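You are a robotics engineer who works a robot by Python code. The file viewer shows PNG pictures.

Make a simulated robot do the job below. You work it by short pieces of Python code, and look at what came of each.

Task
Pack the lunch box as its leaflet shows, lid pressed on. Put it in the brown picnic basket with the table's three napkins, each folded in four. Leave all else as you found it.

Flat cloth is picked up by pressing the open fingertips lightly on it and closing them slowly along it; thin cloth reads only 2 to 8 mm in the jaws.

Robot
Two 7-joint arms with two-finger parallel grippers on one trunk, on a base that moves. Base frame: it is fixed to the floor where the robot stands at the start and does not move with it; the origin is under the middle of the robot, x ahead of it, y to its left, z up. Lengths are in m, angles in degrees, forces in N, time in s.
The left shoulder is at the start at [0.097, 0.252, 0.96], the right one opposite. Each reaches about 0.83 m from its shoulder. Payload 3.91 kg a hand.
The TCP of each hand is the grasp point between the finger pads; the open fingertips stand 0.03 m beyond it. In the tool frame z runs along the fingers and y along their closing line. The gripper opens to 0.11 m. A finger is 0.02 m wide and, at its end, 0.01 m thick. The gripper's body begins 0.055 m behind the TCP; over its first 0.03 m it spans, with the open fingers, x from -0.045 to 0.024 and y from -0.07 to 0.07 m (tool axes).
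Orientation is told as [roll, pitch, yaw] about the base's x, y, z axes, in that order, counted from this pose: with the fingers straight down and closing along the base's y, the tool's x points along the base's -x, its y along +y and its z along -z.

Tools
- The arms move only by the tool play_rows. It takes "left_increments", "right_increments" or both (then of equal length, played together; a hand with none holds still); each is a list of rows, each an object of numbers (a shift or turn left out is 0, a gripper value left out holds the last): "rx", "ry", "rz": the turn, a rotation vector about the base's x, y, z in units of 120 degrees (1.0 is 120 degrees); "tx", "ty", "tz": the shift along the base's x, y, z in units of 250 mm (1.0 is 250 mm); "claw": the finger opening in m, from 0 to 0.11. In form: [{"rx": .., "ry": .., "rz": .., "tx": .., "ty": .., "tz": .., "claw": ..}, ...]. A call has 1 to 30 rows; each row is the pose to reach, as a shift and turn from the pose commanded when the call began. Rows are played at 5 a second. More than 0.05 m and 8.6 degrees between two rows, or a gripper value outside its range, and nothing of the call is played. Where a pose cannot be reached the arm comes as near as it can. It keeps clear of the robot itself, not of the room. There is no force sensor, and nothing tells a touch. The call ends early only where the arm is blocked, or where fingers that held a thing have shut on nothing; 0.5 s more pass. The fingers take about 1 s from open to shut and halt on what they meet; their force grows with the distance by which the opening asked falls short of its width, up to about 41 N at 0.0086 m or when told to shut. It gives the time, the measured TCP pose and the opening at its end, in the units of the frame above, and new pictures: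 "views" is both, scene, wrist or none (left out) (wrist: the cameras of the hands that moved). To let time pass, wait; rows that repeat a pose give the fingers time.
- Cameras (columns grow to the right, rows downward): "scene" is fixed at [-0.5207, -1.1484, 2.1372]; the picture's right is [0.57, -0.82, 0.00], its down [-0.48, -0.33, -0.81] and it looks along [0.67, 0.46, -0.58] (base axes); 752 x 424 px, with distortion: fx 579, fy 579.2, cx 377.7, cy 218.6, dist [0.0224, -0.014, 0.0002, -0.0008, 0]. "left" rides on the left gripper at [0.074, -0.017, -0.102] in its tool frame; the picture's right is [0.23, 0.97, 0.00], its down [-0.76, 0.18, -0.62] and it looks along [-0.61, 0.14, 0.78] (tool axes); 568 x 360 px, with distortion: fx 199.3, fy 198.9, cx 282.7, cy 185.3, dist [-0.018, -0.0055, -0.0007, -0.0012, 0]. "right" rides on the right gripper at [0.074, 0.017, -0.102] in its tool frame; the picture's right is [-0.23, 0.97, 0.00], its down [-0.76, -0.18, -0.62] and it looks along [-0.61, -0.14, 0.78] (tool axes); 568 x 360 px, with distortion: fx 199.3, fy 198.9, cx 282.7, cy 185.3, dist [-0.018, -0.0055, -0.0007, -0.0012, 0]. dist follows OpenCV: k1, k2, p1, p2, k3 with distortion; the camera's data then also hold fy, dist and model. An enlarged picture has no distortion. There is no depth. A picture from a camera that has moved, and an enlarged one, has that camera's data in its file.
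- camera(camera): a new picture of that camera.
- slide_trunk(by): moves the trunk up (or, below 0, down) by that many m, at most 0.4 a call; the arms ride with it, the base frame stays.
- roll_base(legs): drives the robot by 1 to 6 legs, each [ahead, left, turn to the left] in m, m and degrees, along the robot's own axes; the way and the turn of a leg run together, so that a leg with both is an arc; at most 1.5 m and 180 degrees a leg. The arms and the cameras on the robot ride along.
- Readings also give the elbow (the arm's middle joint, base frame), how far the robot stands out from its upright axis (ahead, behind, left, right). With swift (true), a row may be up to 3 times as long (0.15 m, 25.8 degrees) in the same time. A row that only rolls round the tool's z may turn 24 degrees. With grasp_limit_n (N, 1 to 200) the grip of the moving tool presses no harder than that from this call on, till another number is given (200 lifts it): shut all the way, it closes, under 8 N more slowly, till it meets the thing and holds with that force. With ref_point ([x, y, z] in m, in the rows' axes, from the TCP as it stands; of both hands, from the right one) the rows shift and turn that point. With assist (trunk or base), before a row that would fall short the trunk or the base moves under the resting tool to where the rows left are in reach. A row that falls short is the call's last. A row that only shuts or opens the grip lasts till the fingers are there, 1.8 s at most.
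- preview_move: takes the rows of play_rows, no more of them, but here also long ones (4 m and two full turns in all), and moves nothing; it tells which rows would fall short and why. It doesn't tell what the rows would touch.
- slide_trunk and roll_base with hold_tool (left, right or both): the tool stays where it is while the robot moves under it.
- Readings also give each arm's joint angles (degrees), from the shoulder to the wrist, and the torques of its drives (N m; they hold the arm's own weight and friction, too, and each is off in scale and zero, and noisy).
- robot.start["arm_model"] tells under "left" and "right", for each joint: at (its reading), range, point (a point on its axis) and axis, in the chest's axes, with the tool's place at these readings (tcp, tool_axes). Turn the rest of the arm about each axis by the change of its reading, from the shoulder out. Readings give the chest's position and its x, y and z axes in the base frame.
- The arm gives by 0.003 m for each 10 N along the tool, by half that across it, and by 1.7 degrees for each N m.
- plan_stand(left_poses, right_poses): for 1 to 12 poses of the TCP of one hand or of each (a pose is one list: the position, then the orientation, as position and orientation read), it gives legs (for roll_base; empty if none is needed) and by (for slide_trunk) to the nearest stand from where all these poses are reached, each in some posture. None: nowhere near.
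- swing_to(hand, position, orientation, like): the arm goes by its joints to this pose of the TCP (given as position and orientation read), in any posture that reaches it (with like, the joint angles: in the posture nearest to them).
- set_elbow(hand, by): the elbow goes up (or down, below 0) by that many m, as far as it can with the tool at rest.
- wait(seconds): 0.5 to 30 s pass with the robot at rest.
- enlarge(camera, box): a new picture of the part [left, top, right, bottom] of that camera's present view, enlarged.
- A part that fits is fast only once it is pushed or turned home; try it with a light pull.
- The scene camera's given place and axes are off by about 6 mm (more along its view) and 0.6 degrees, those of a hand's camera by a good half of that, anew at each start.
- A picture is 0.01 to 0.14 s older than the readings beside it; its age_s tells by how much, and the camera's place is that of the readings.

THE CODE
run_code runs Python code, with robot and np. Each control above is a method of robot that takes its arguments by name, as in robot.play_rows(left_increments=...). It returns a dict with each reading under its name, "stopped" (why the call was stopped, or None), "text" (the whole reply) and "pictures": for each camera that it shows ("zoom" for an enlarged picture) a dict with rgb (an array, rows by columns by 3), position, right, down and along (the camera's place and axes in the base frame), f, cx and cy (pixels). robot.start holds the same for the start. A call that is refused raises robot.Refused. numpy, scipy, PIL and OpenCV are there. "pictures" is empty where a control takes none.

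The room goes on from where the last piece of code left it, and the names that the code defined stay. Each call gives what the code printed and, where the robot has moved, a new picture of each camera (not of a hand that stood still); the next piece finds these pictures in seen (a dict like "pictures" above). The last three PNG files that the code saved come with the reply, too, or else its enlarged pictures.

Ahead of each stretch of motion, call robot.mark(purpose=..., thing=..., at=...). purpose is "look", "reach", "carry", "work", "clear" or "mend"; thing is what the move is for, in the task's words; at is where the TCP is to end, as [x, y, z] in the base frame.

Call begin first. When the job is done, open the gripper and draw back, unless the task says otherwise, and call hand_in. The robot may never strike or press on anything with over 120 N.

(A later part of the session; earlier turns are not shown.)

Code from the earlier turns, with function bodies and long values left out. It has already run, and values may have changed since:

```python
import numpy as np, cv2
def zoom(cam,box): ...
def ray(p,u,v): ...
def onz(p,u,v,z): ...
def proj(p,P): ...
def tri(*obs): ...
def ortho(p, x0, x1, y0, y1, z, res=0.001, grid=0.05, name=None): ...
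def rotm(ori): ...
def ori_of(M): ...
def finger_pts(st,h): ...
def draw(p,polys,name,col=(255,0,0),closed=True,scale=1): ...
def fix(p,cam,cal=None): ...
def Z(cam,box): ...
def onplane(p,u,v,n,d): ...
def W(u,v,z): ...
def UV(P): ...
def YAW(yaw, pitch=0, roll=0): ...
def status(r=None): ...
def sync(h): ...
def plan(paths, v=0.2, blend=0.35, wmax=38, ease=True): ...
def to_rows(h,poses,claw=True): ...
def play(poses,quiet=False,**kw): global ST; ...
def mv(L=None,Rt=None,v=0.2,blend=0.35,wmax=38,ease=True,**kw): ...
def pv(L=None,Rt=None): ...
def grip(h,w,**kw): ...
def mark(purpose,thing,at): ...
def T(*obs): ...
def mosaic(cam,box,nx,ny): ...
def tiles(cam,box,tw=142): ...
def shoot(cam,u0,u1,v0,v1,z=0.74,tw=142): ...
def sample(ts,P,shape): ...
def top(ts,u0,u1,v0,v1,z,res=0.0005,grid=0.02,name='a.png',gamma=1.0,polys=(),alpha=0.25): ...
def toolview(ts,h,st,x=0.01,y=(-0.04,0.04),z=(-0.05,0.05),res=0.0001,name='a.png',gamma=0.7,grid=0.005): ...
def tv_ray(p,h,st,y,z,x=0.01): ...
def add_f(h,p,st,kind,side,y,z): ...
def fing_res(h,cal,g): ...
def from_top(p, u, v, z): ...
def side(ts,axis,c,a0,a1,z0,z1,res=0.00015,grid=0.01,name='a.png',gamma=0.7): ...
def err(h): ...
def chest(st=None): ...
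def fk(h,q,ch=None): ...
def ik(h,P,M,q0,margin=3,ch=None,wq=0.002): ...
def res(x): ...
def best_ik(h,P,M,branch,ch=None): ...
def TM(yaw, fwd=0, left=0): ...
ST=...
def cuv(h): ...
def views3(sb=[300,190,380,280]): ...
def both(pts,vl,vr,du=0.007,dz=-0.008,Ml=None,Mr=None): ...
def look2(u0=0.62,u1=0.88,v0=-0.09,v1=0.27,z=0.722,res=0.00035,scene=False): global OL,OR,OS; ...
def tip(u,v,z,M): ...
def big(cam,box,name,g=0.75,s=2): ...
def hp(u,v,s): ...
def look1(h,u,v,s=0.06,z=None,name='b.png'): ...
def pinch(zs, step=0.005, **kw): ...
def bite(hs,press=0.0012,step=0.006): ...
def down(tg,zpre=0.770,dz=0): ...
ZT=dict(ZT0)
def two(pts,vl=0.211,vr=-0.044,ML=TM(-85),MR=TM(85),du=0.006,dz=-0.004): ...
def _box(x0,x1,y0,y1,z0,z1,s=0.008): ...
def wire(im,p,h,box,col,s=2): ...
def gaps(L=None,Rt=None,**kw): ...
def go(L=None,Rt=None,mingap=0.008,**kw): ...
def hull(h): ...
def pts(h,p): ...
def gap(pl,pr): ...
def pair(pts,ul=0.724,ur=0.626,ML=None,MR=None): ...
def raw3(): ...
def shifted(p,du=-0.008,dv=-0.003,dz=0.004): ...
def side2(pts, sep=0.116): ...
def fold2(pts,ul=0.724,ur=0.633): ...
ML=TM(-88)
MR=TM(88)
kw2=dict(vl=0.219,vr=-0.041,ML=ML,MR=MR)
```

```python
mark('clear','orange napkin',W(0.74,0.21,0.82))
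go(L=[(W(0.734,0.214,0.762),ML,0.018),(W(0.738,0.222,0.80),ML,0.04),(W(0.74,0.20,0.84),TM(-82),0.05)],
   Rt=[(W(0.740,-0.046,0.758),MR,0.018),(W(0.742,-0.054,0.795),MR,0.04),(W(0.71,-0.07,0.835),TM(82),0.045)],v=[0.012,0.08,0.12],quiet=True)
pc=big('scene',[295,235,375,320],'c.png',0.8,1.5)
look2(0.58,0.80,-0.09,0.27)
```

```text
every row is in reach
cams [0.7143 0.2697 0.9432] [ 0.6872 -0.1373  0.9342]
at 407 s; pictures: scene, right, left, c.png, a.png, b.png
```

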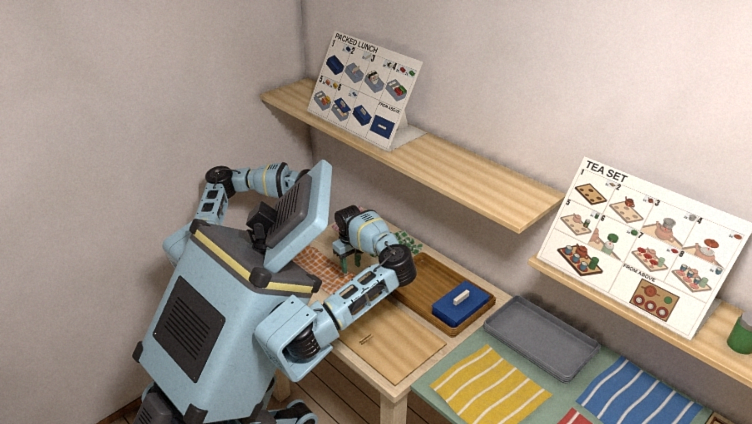

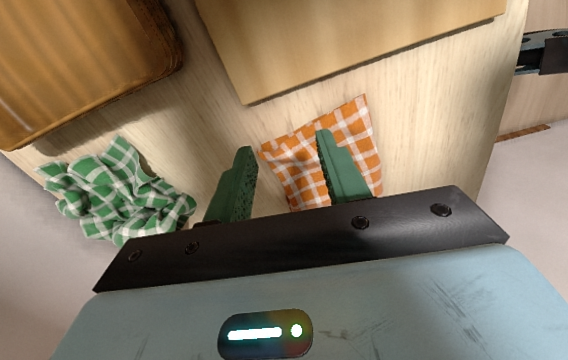

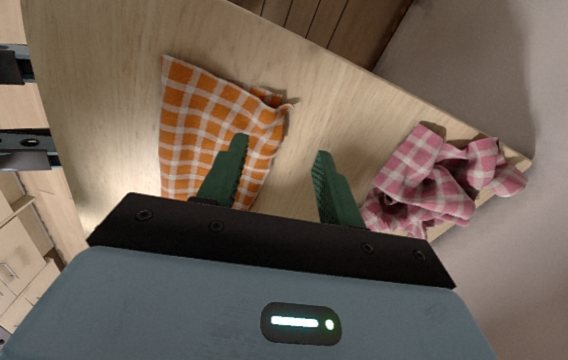

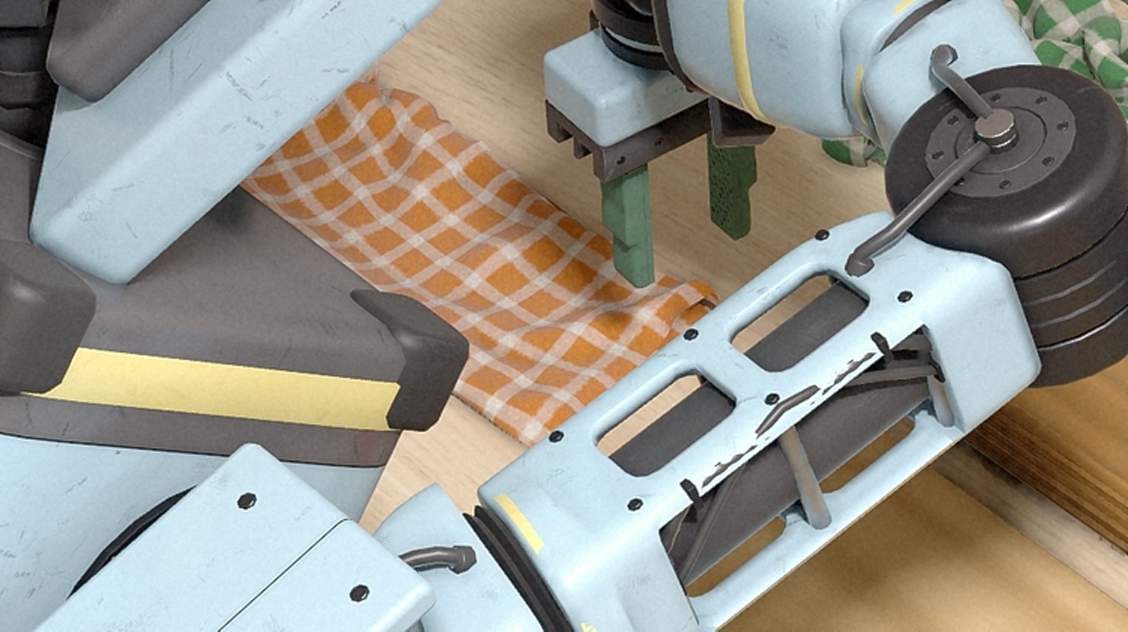

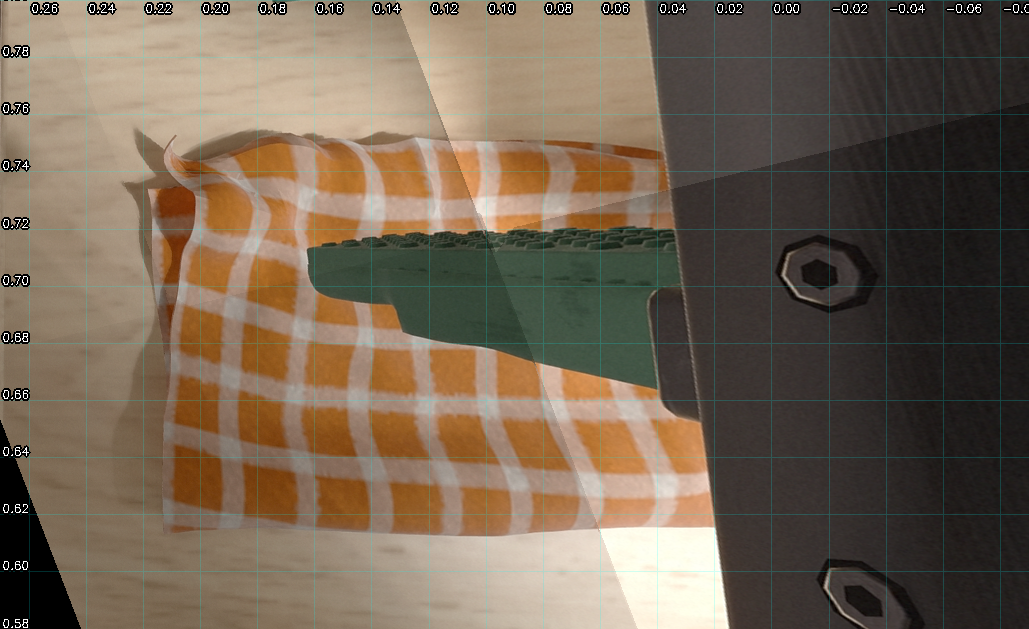

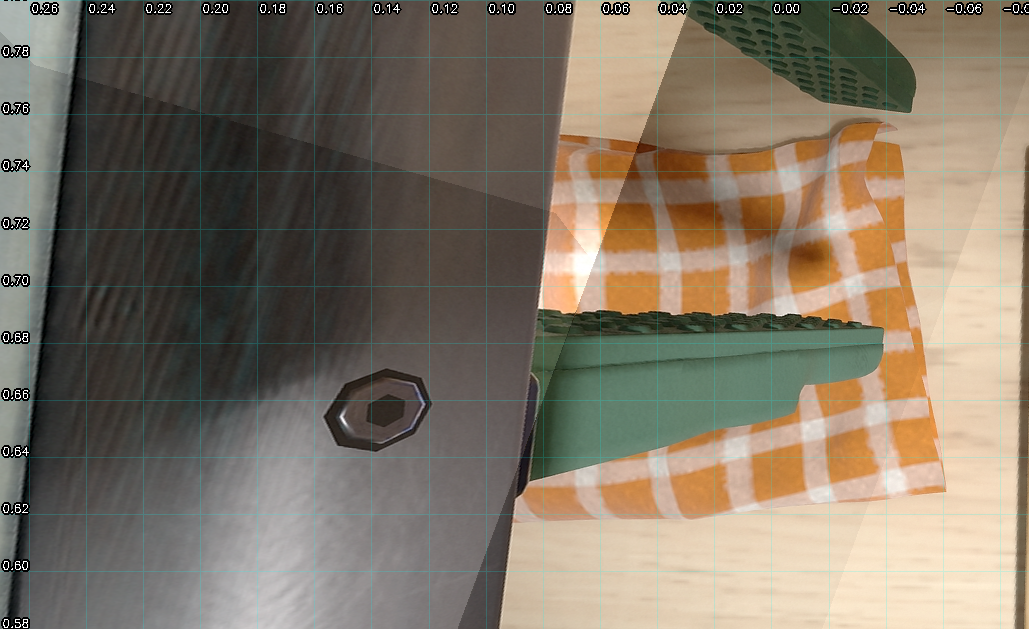

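```python
MLp=TM(-42,-7,6); MRp=TM(50,7,8)
print(gap(tip(0.737,-0.038,0.722,MLp)+(0.056,),tip(0.634,-0.054,0.718,MRp)+(0.045,)))
mark('reach','orange napkin',W(0.742,-0.04,0.79))
go(L=[tip(0.745,0.06,0.80,TM(-58,-5,3)),tip(0.739,-0.038,0.76,MLp)+(0.056,)],Rt=[tip(0.64,-0.06,0.79,TM(58,6,7)),tip(0.633,-0.054,0.756,MRp)+(0.045,)],v=0.18,wmax=42,quiet=True)
look1('left',0.73,-0.03,name='a.png',s=0.05); look1('right',0.64,-0.05,name='b.png',s=0.05)
```

```text
0.011
hand gap 0.013
every row is in reach
left cam [ 0.6904 -0.0165  0.9029]
right cam [ 0.563  -0.1153  0.8702]
at 409 s; pictures: scene, right, left, a.png, b.png
```

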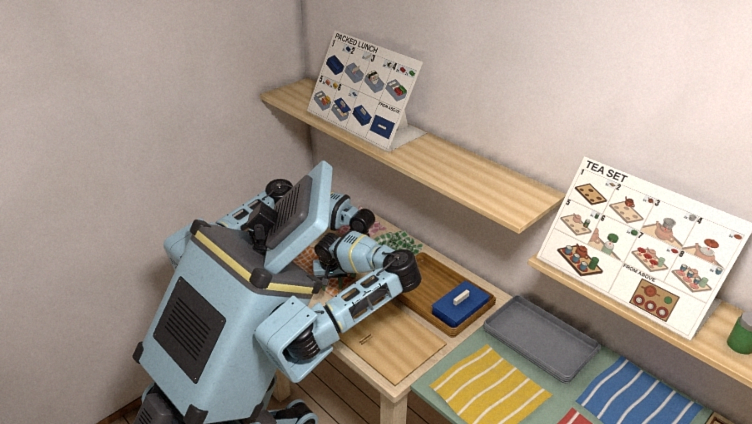

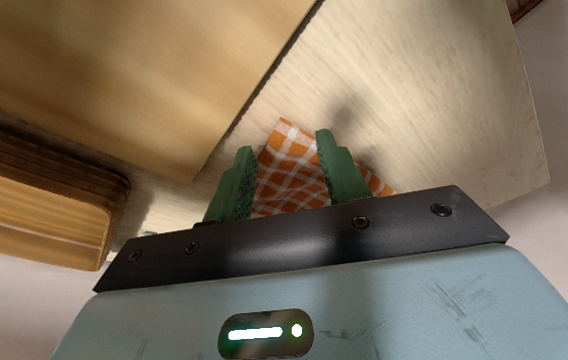

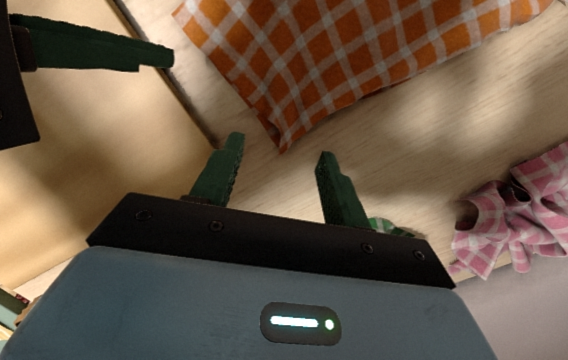

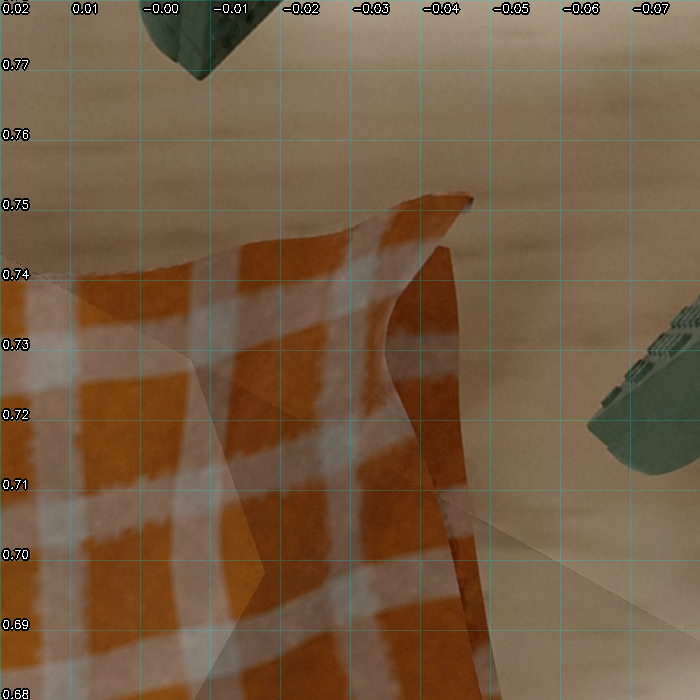

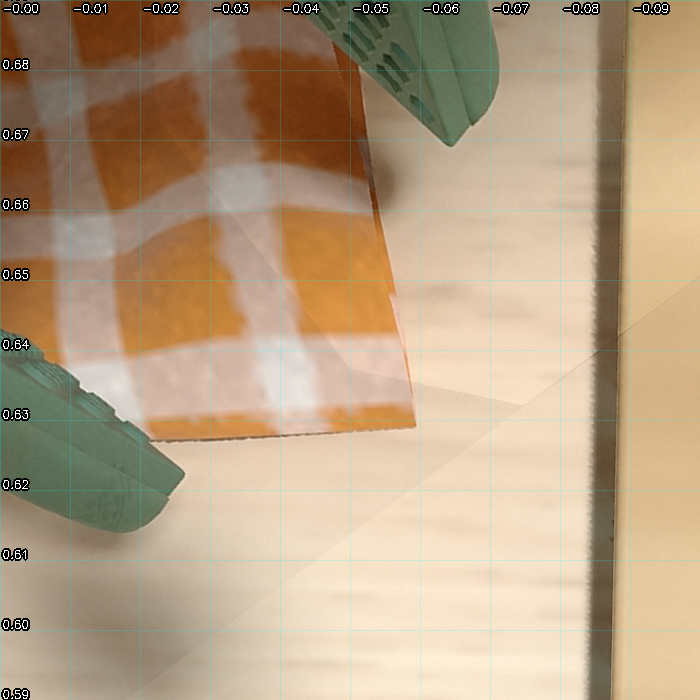

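```python
def land(h,P,M,w,other=None,zpre=0.742,dz=0.0):
    zt=ZT[h]-0.03+0.001+dz; o='left' if h=='right' else 'right'
    paths={h:[tip(*P,zpre,M)+(w,),tip(*P,zt+0.008,M),tip(*P,zt,M)],o:[other]*3 if other else None}
    go(L=paths['left'],Rt=paths['right'],v=[0.08,0.05,0.025],blend=0.15,wmax=42,quiet=True); print(h,np.round(err(h),1),ST[h+'_position'][2])
mark('reach','orange napkin',W(0.633,-0.054,0.749))
land('right',(0.6345,-0.0525),TM(50,3.5,4),0.045,other=tip(0.748,-0.038,0.757,TM(-43,-9,3)))
bite(['right'],step=0.08)
if ST['right_grip_width']>0.0005:
    mark('reach','orange napkin',W(0.737,-0.037,0.752))
    land('left',(0.737,-0.037),TM(-44),0.052,other=tip(0.637,-0.053,0.729,TM(45,20,6)),zpre=0.748)
    pa=big('left',[215,85,355,195],'a.png',0.6,2)
```

```text
hand gap 0.015
every row is in reach
right [0.4 0.5 2.8] 0.7502
pinch {'right': (0.0017, array([-0.4,  0.8,  1.2]))} 0.8 s
hand gap 0.021
every row is in reach
left [ 0.3 -0.3  1.3] 0.7533
at 413 s; pictures: scene, right, left, a.png
```

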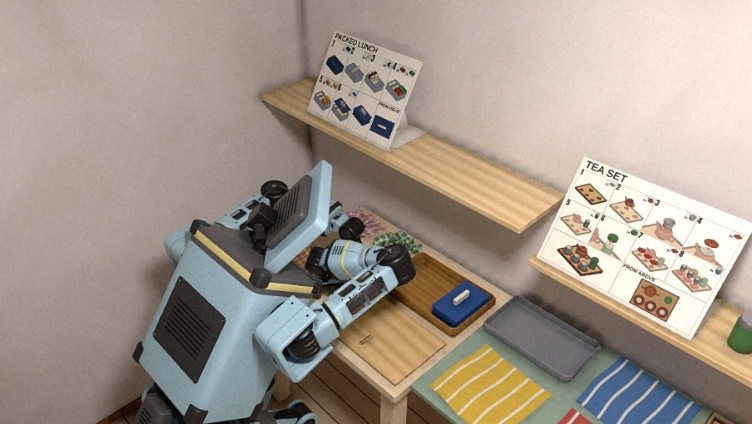

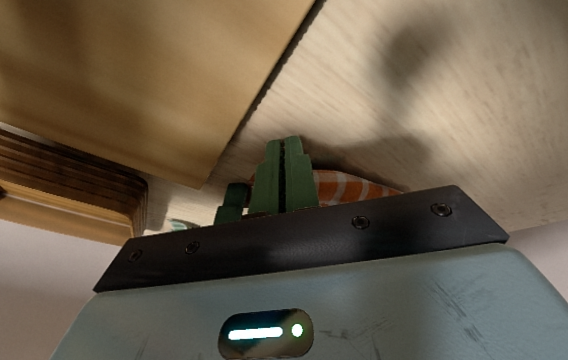

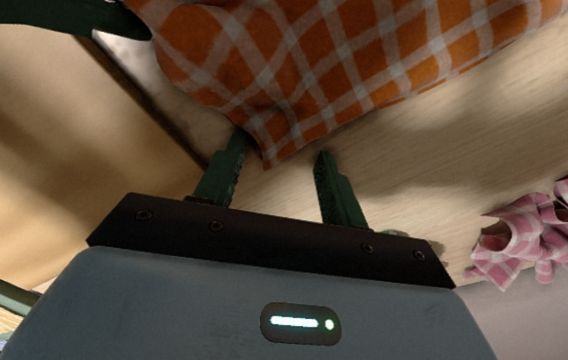

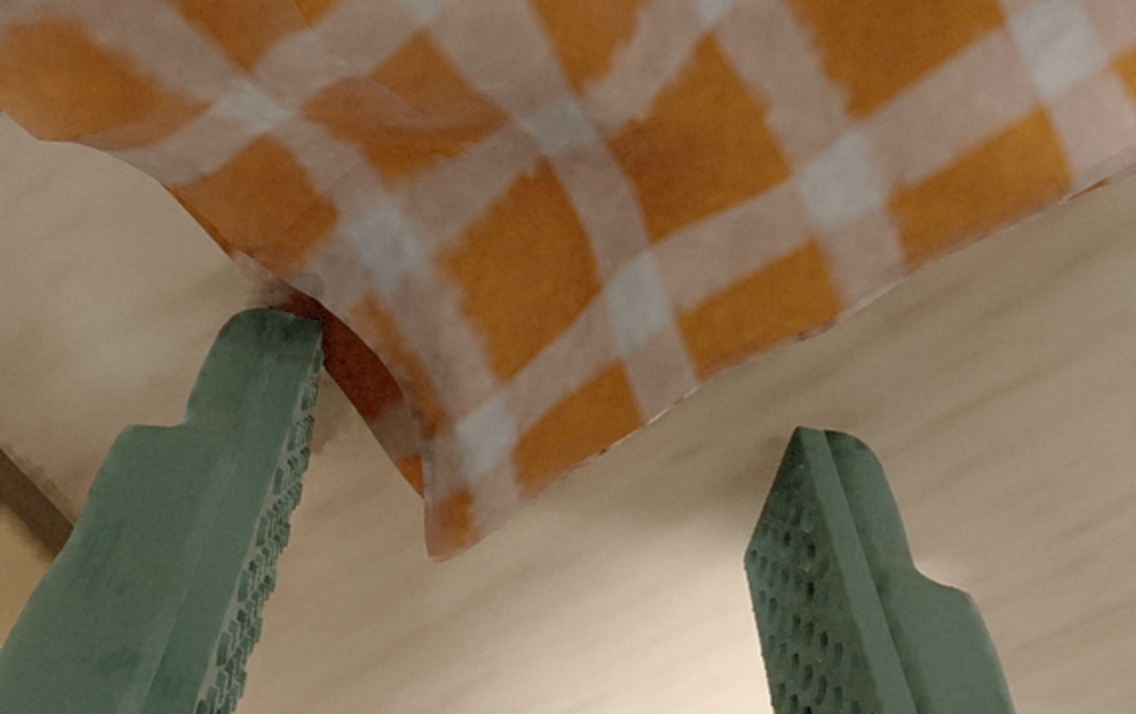

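```python
P=(0.732,-0.041)
play({'left':[tip(0.735,-0.039,0.726,TM(-44))+(0.052,),tip(*P,0.725,TM(-44))+(0.052,),tip(*P,0.722,TM(-44))+(0.052,),tip(*P,0.722,TM(-44))+(0.052,),tip(*P,0.722,TM(-44))+(0.0,)]})
pa=big('left',[215,85,355,195],'a.png',0.6,2)
```

```text
left uvz [ 0.7316 -0.0416  0.7531] ori [-0.2, 0.3, -53.9] w 0.0026 err mm [-0.4 -0.6  1.1] q [132.3, 15.2, -99.6, 92.7, 94.4, -81.5, 33.3] elb [0.6365 0.2485 0.9869]
right uvz [ 0.6277 -0.0557  0.7568] ori [-10.3, -18.1, 36.9] w 0.0017 err mm [ 1.   0.3 -0.2] q [142.9, 12.2, -108.9, 124.3, 72.1, -70.9, 70.8] elb [ 0.6255 -0.3568  1.0429]
t 414.8 stopped None base [0.1977, -0.0932, -10.3] chest [0.2749, -0.1098, 0.9773]
at 415 s; pictures: scene, left, a.png
```

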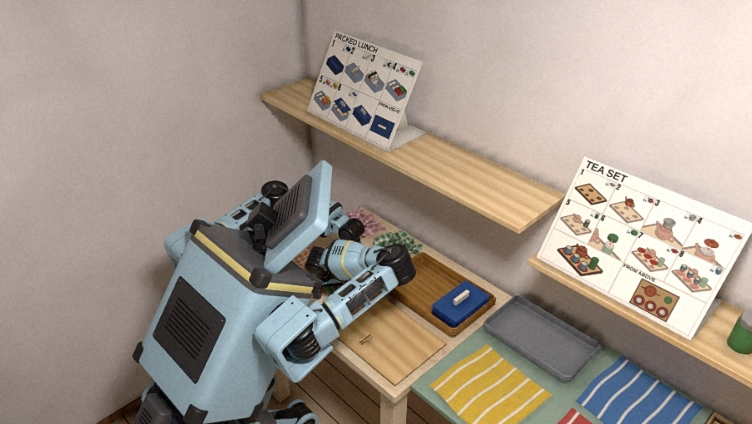

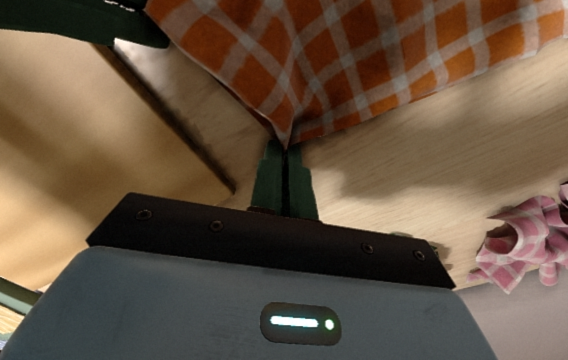

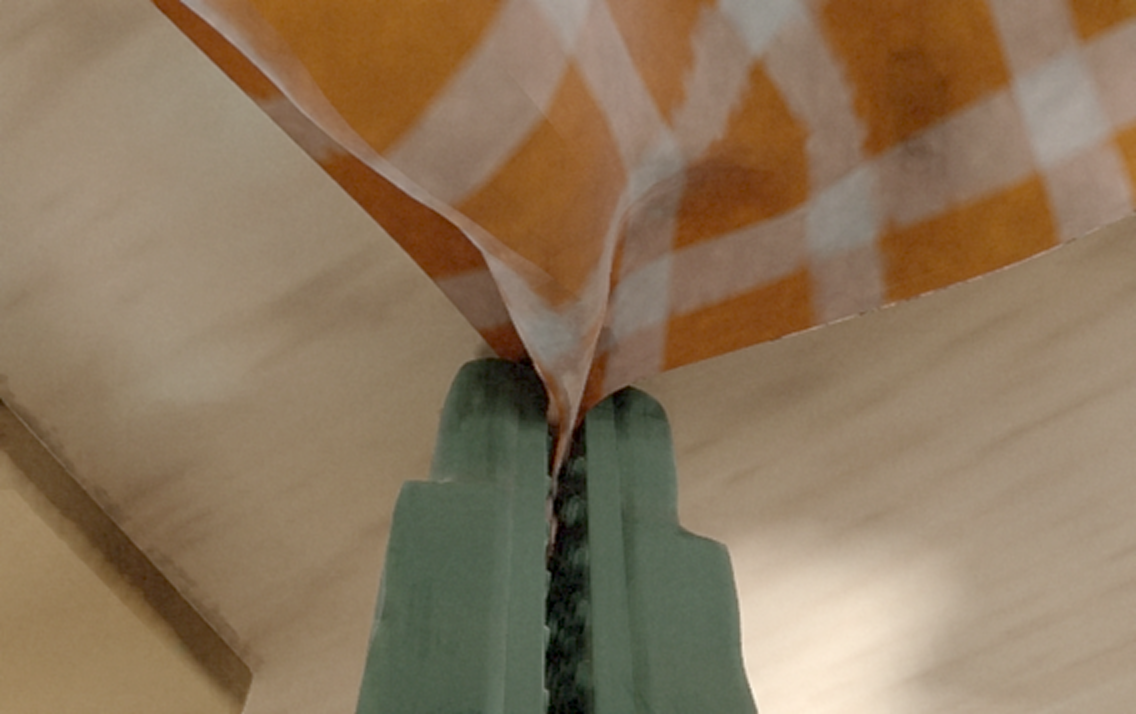

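```python
mark('work','orange napkin',W(0.627,-0.08,0.84))
go(**fold2([(-0.06,0.77,(-35,-12,-5),(35,18,6)),(-0.135,0.815,(-15,-19,-15),(12,14,3)),(-0.078,0.815,(0,-20,-26),(-5,12,-2))],ul=0.729,ur=0.632),v=0.09,wmax=40)
pa=big('left',[190,0,530,230],'c.png',0.7,2)
look2(0.56,0.80,-0.12,0.18)
```

```text
hand gap 0.023
every row is in reach
left uvz [ 0.7387 -0.0655  0.841 ] ori [-27.0, 19.2, -14.9] w 0.0026 err mm [-0.2 -0.4  0.8] q [130.3, 19.5, -87.5, 81.1, 121.9, -80.3, 60.2] elb [0.6312 0.2728 0.98  ]
right uvz [ 0.6259 -0.076   0.8403] ori [-1.0, -11.9, -14.7] w 0.0017 err mm [ 0.1  1.  -0. ] q [150.9, 14.8, -99.8, 118.8, 96.9, -80.6, 106.5] elb [ 0.6084 -0.3709  1.0892]
t 417.9 stopped None base [0.1977, -0.0933, -10.3] chest [0.2753, -0.1097, 0.9761]
cams [ 0.7045 -0.0312  0.9588] [ 0.5398 -0.0536  0.9233]
at 418 s; pictures: scene, right, left, c.png, a.png, b.png
```

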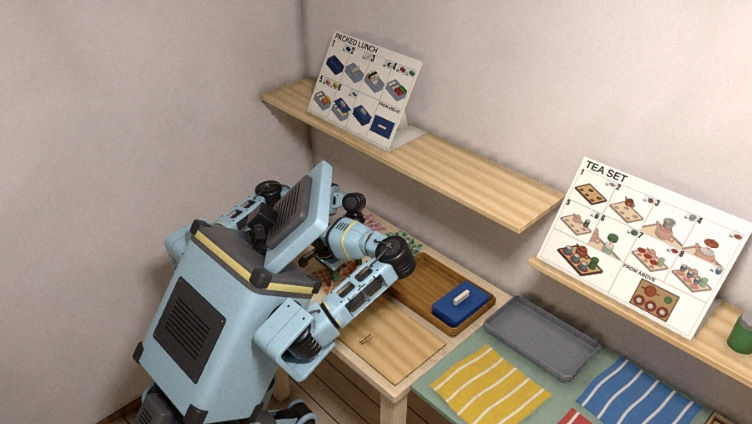

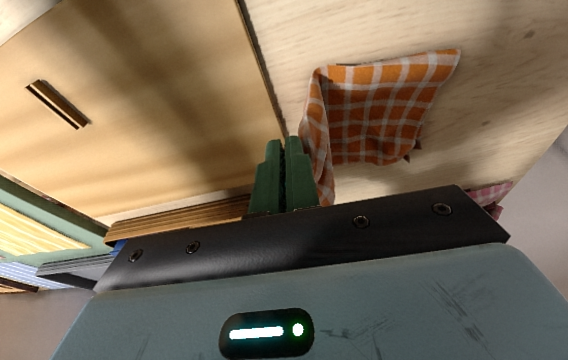

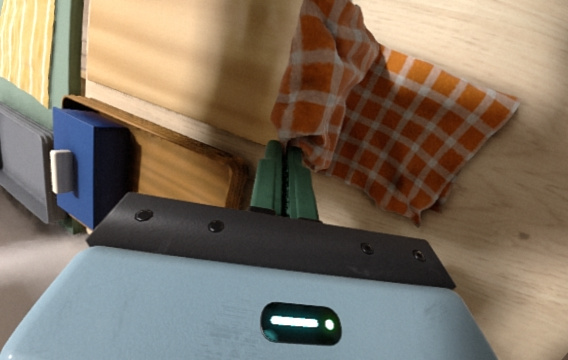

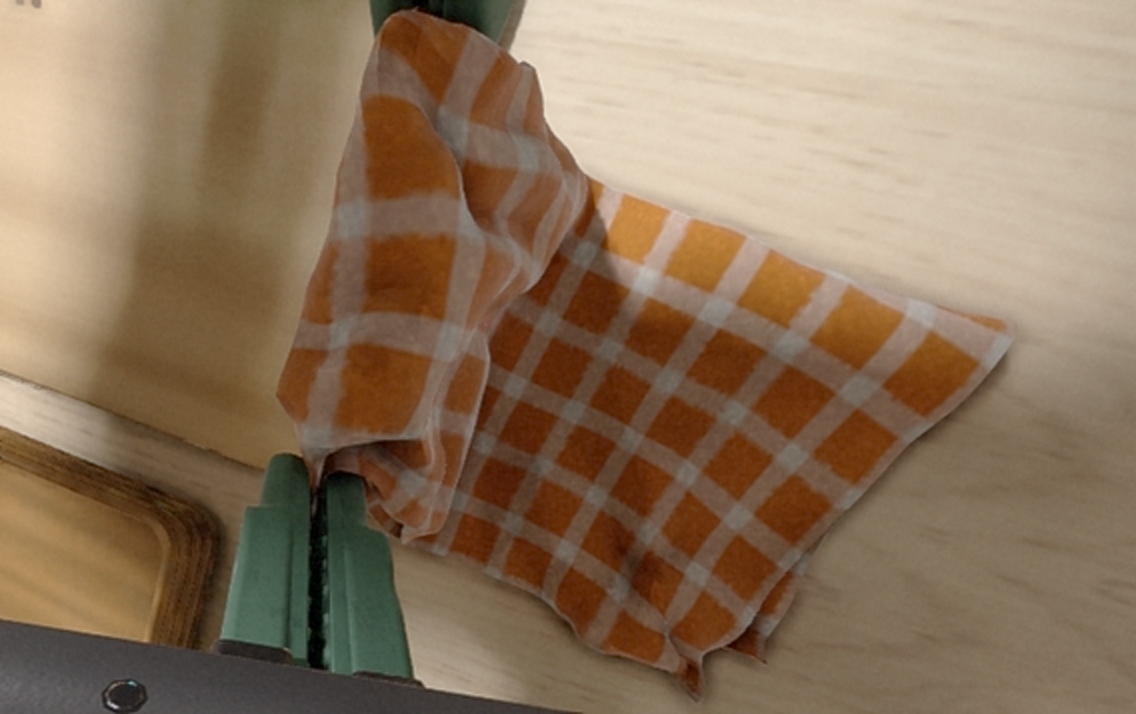

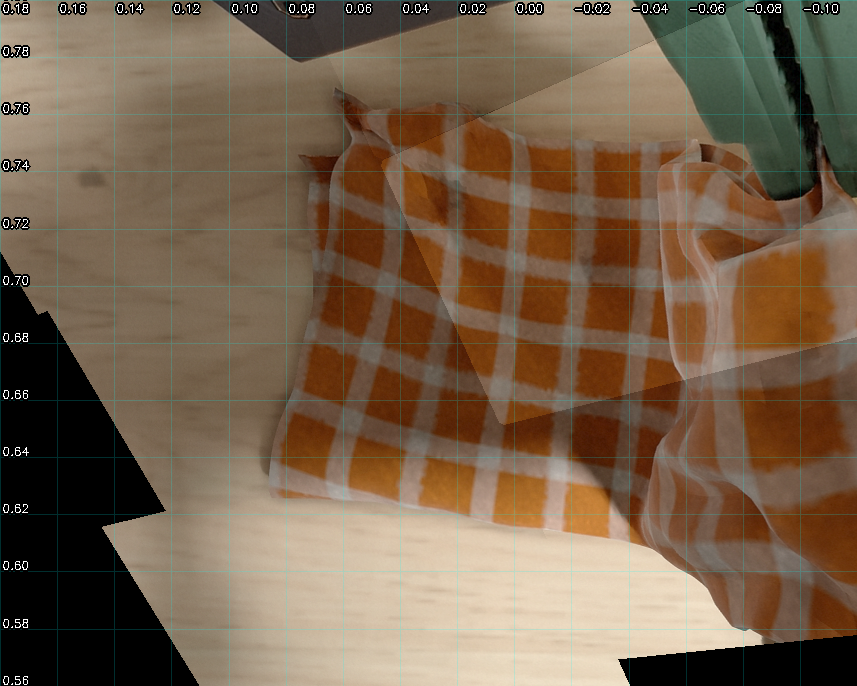

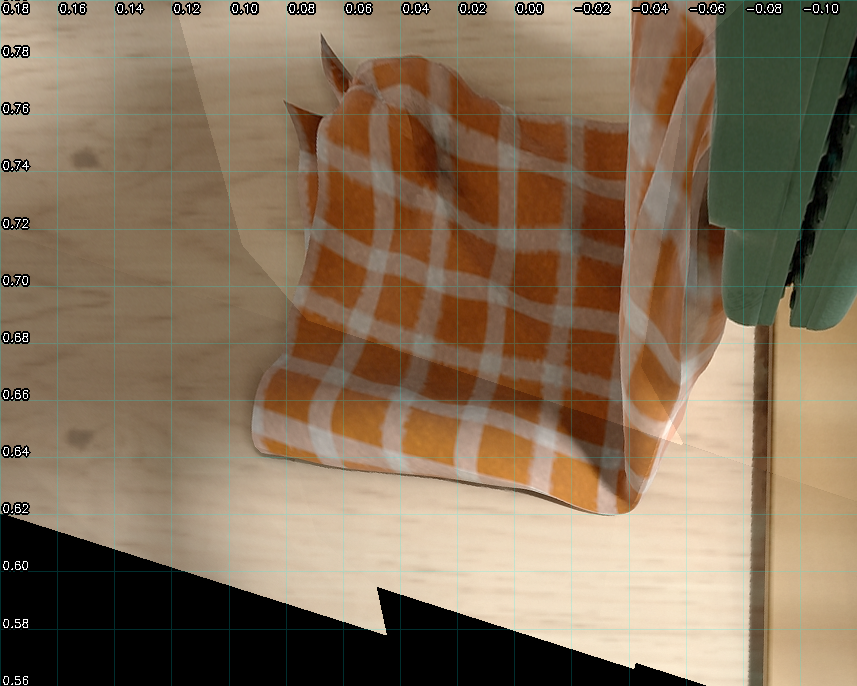

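```python
mark('work','orange napkin',W(0.627,-0.09,0.815))
go(**fold2([(-0.092,0.788,(0,-20,-34),(-5,12,-16))],ul=0.729,ur=0.629),v=0.06,wmax=40)
pa=big('left',[190,0,530,230],'c.png',0.7,2)
look2(0.56,0.80,-0.12,0.18)
```

```text
hand gap 0.031
every row is in reach
left uvz [ 0.739  -0.0759  0.8108] ori [-35.3, 18.9, -16.4] w 0.0026 err mm [ 0.3 -0.4 -0.4] q [125.0, 21.5, -86.9, 82.9, 122.2, -72.5, 56.3] elb [0.6292 0.2836 0.9501]
right uvz [ 0.6232 -0.0839  0.8118] ori [-15.3, -12.9, -13.2] w 0.0017 err mm [ 0.4 -0.2 -0.4] q [150.7, 6.5, -105.1, 114.3, 98.7, -88.4, 107.9] elb [ 0.6144 -0.3234  1.087 ]
t 419.1 stopped None base [0.1977, -0.0932, -10.3] chest [0.2754, -0.1097, 0.9756]
cams [ 0.7046 -0.0265  0.9232] [ 0.5383 -0.0401  0.8866]
at 419 s; pictures: scene, right, left, c.png, a.png, b.png
```

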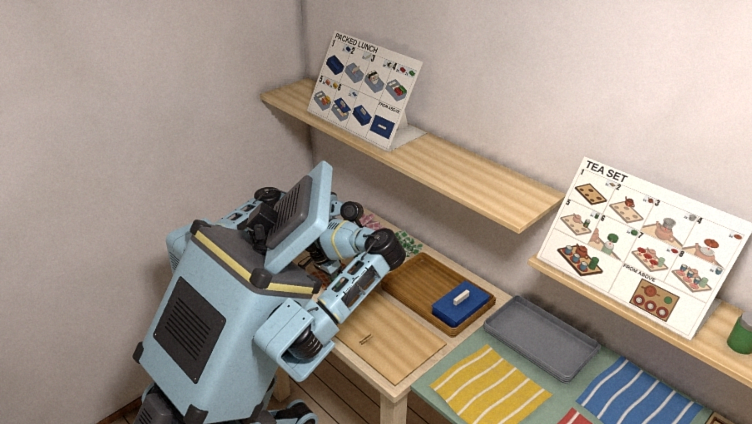

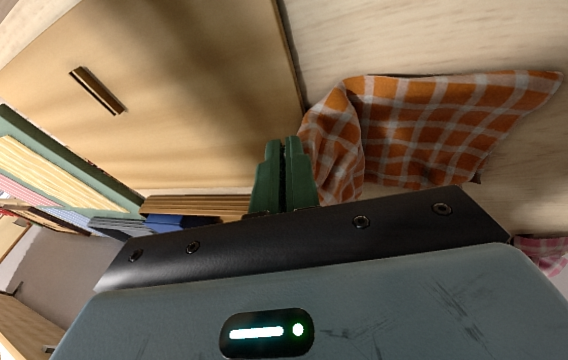

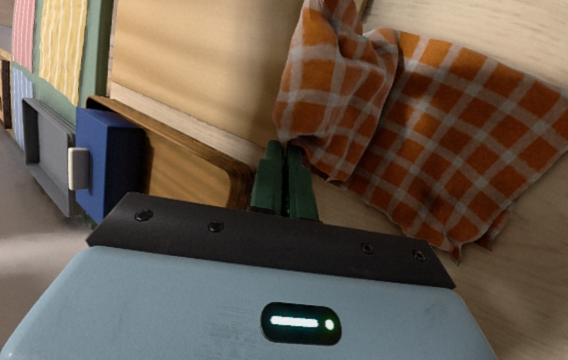

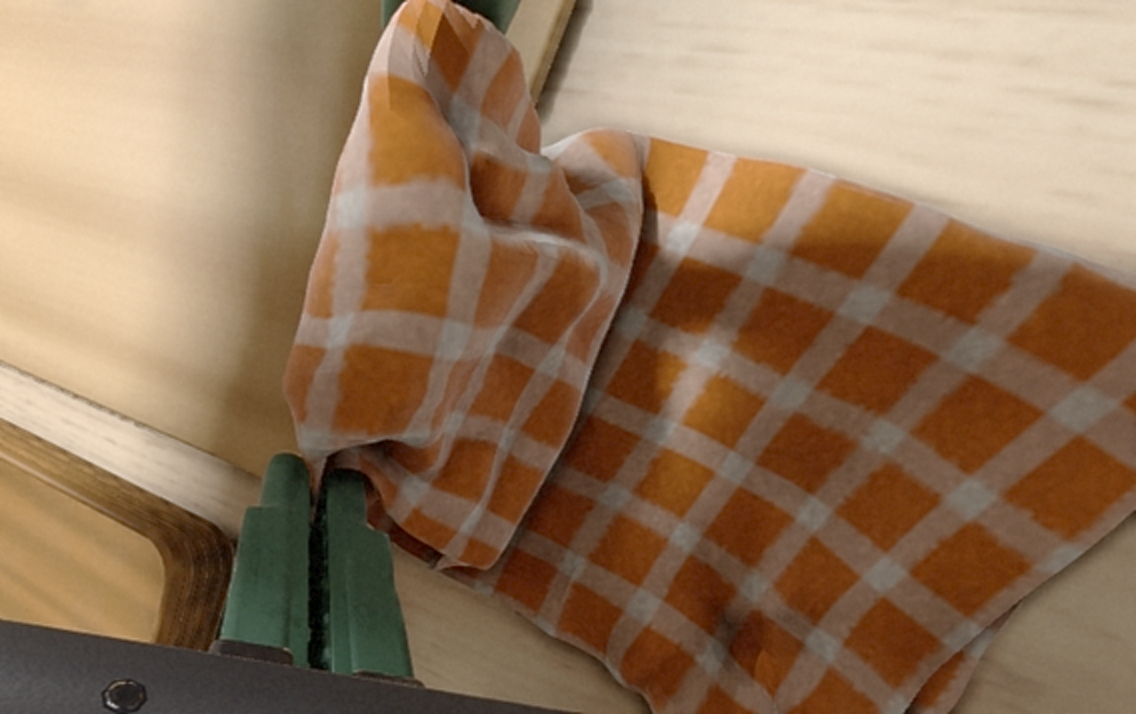

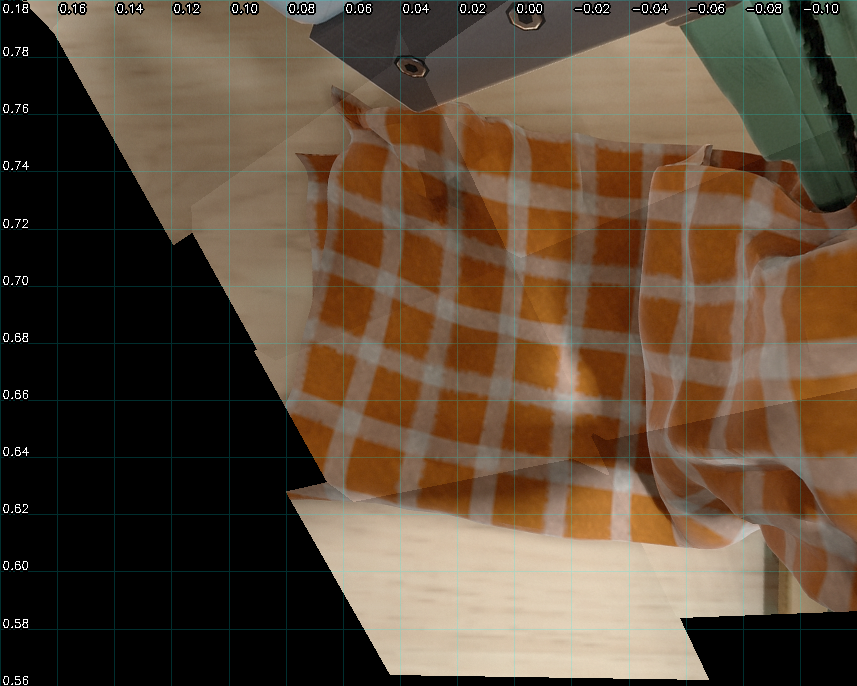

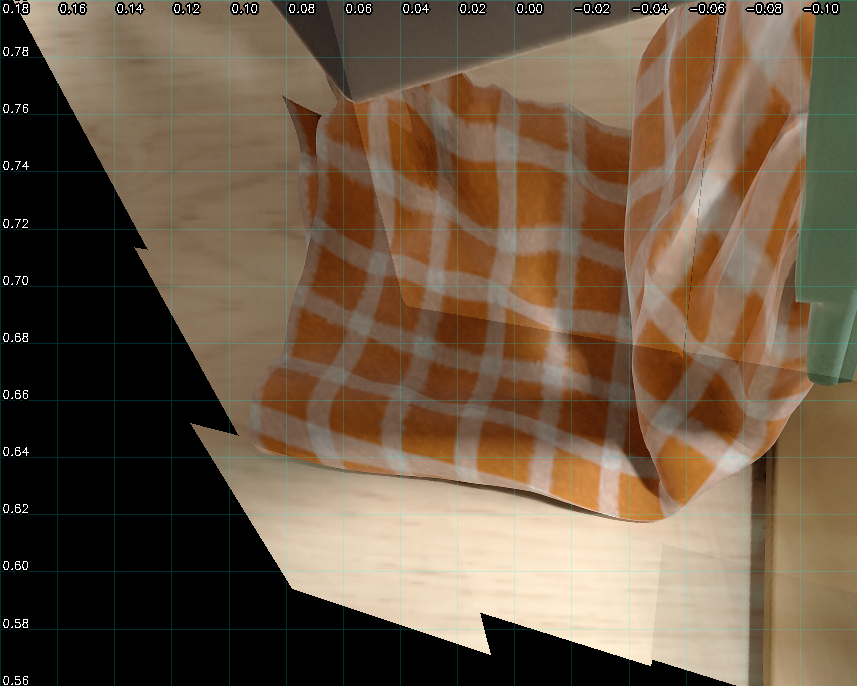

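```python
mark('work','orange napkin',W(0.63,0.0,0.815))
go(L=[tip(0.732,-0.055,0.815,TM(0,-20,-38)),tip(0.738,-0.012,0.79,TM(0,-20,-44))],Rt=[tip(0.632,-0.048,0.811,TM(-5,12,-16)),tip(0.639,0.0,0.786,TM(-5,12,-16))],v=0.07,wmax=40)
pa=big('left',[190,0,480,220],'c.png',0.7,2)
look2(0.56,0.80,-0.12,0.18)
```

```text
hand gap 0.029
every row is in reach
left uvz [0.7476 0.0079 0.8101] ori [-45.3, 18.0, -17.5] w 0.0026 err mm [ 0.3 -0.5  0.2] q [119.3, 35.8, -82.0, 88.1, 127.0, -72.0, 45.9] elb [0.5935 0.3604 0.9259]
right uvz [0.633  0.0084 0.8135] ori [-15.1, -13.0, -13.2] w 0.0017 err mm [ 0.1  0.2 -0.7] q [148.7, -8.4, -102.9, 96.0, 100.7, -90.5, 104.8] elb [ 0.6106 -0.2375  1.0729]
t 421.4 stopped None base [0.1977, -0.0933, -10.3] chest [0.2755, -0.1098, 0.9756]
cams [0.7117 0.0739 0.913 ] [0.5478 0.0518 0.8883]
at 421 s; pictures: scene, right, left, c.png, a.png, b.png
```

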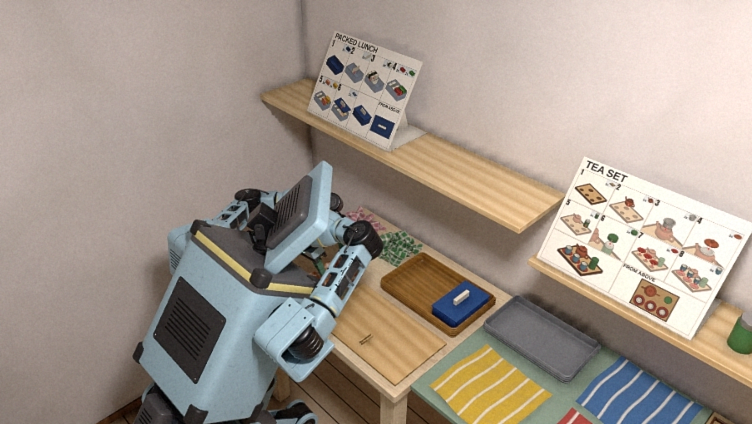

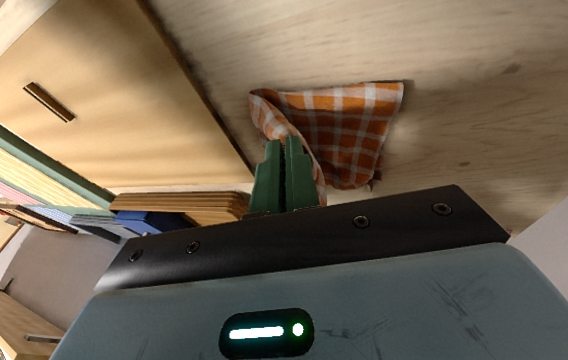

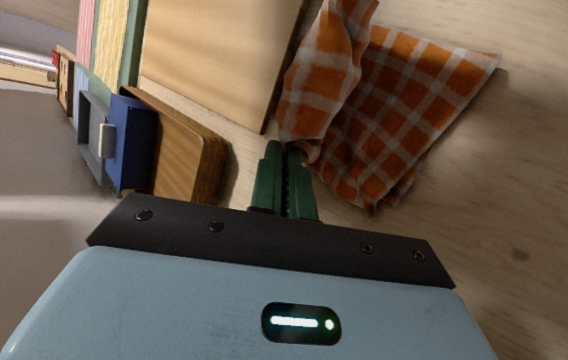

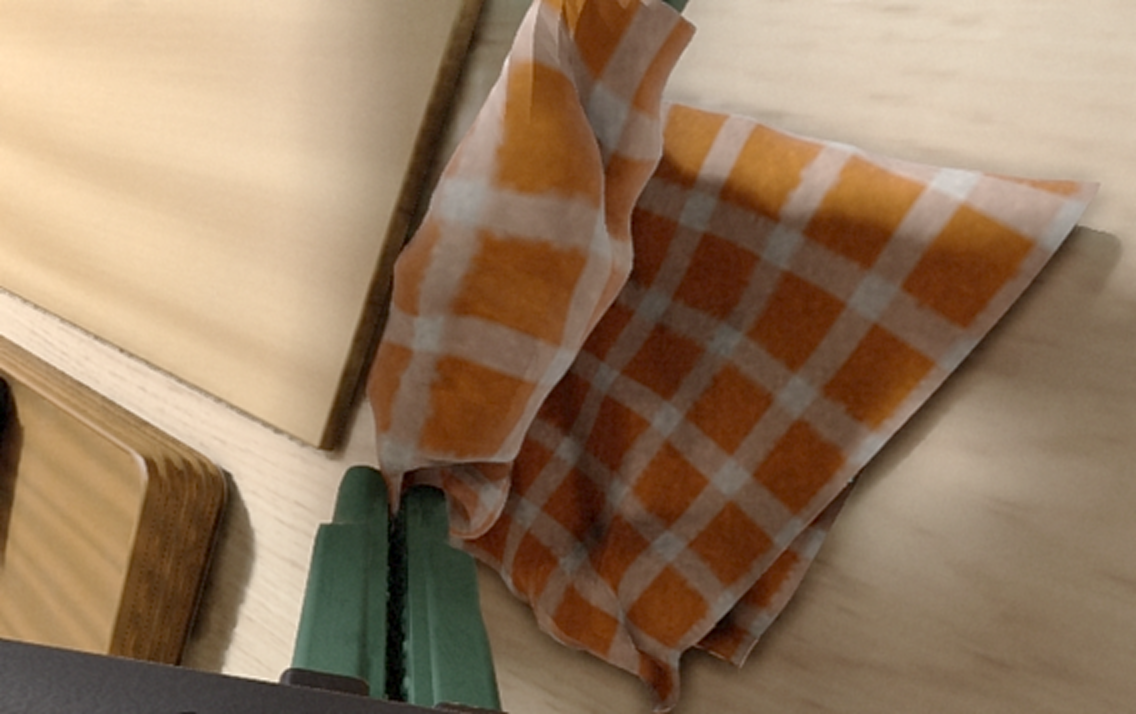

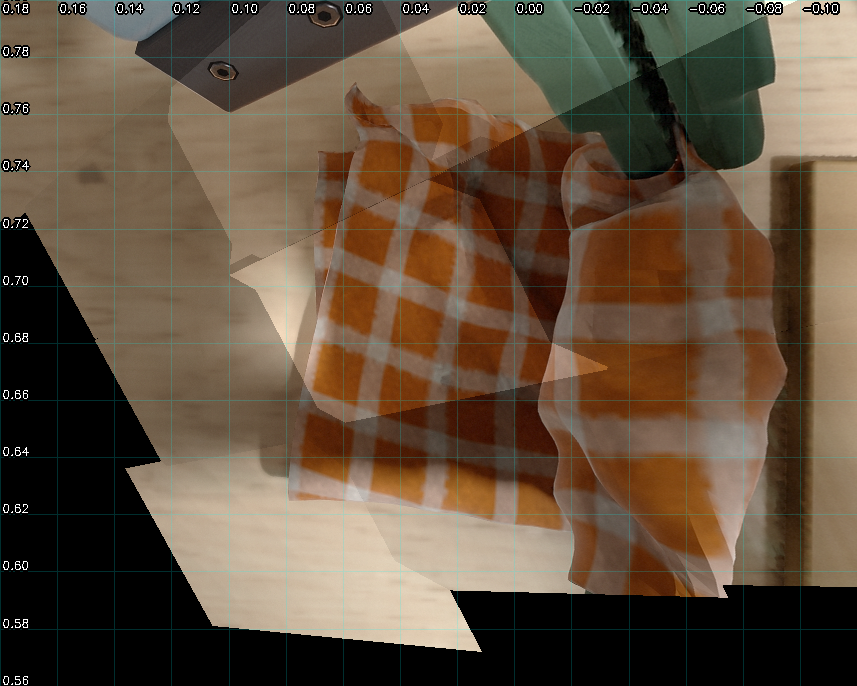

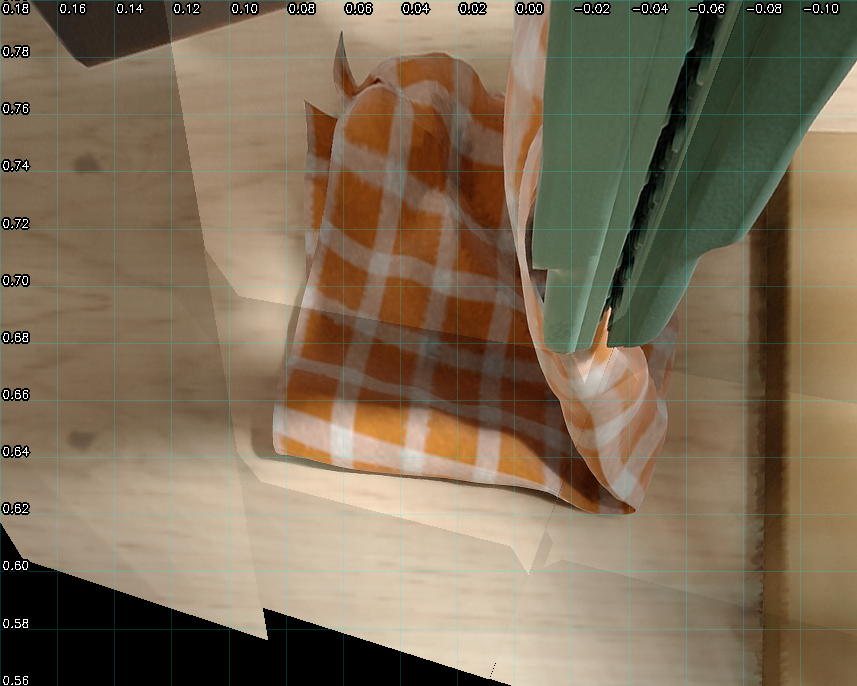

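```python
mark('work','orange napkin',W(0.635,0.03,0.805))
go(L=[tip(0.739,0.010,0.787,TM(0,-20,-44))+(0.022,)],Rt=[tip(0.640,0.022,0.777,TM(-5,12,-10))+(0.022,)],v=0.04)
pa=big('left',[190,0,480,220],'c.png',0.7,2)
look2(0.56,0.80,-0.12,0.18)
```

```text
hand gap 0.031
every row is in reach
left uvz [0.7489 0.0304 0.8073] ori [-45.9, 17.9, -17.7] w 0.022 err mm [0.6 0.  0.4] q [118.2, 38.5, -81.0, 88.2, 127.5, -73.5, 43.5] elb [0.5851 0.3734 0.9222]
right uvz [0.6331 0.0282 0.8055] ori [-9.2, -12.6, -14.0] w 0.0223 err mm [-0.7  1.  -0.4] q [147.3, -8.4, -102.4, 95.9, 98.4, -85.6, 105.9] elb [ 0.6136 -0.237   1.066 ]
t 422.6 stopped None base [0.1977, -0.0932, -10.3] chest [0.2753, -0.1096, 0.976]
cams [0.7131 0.0974 0.9094] [0.5475 0.0632 0.8843]
at 423 s; pictures: scene, right, left, c.png, a.png, b.png
```

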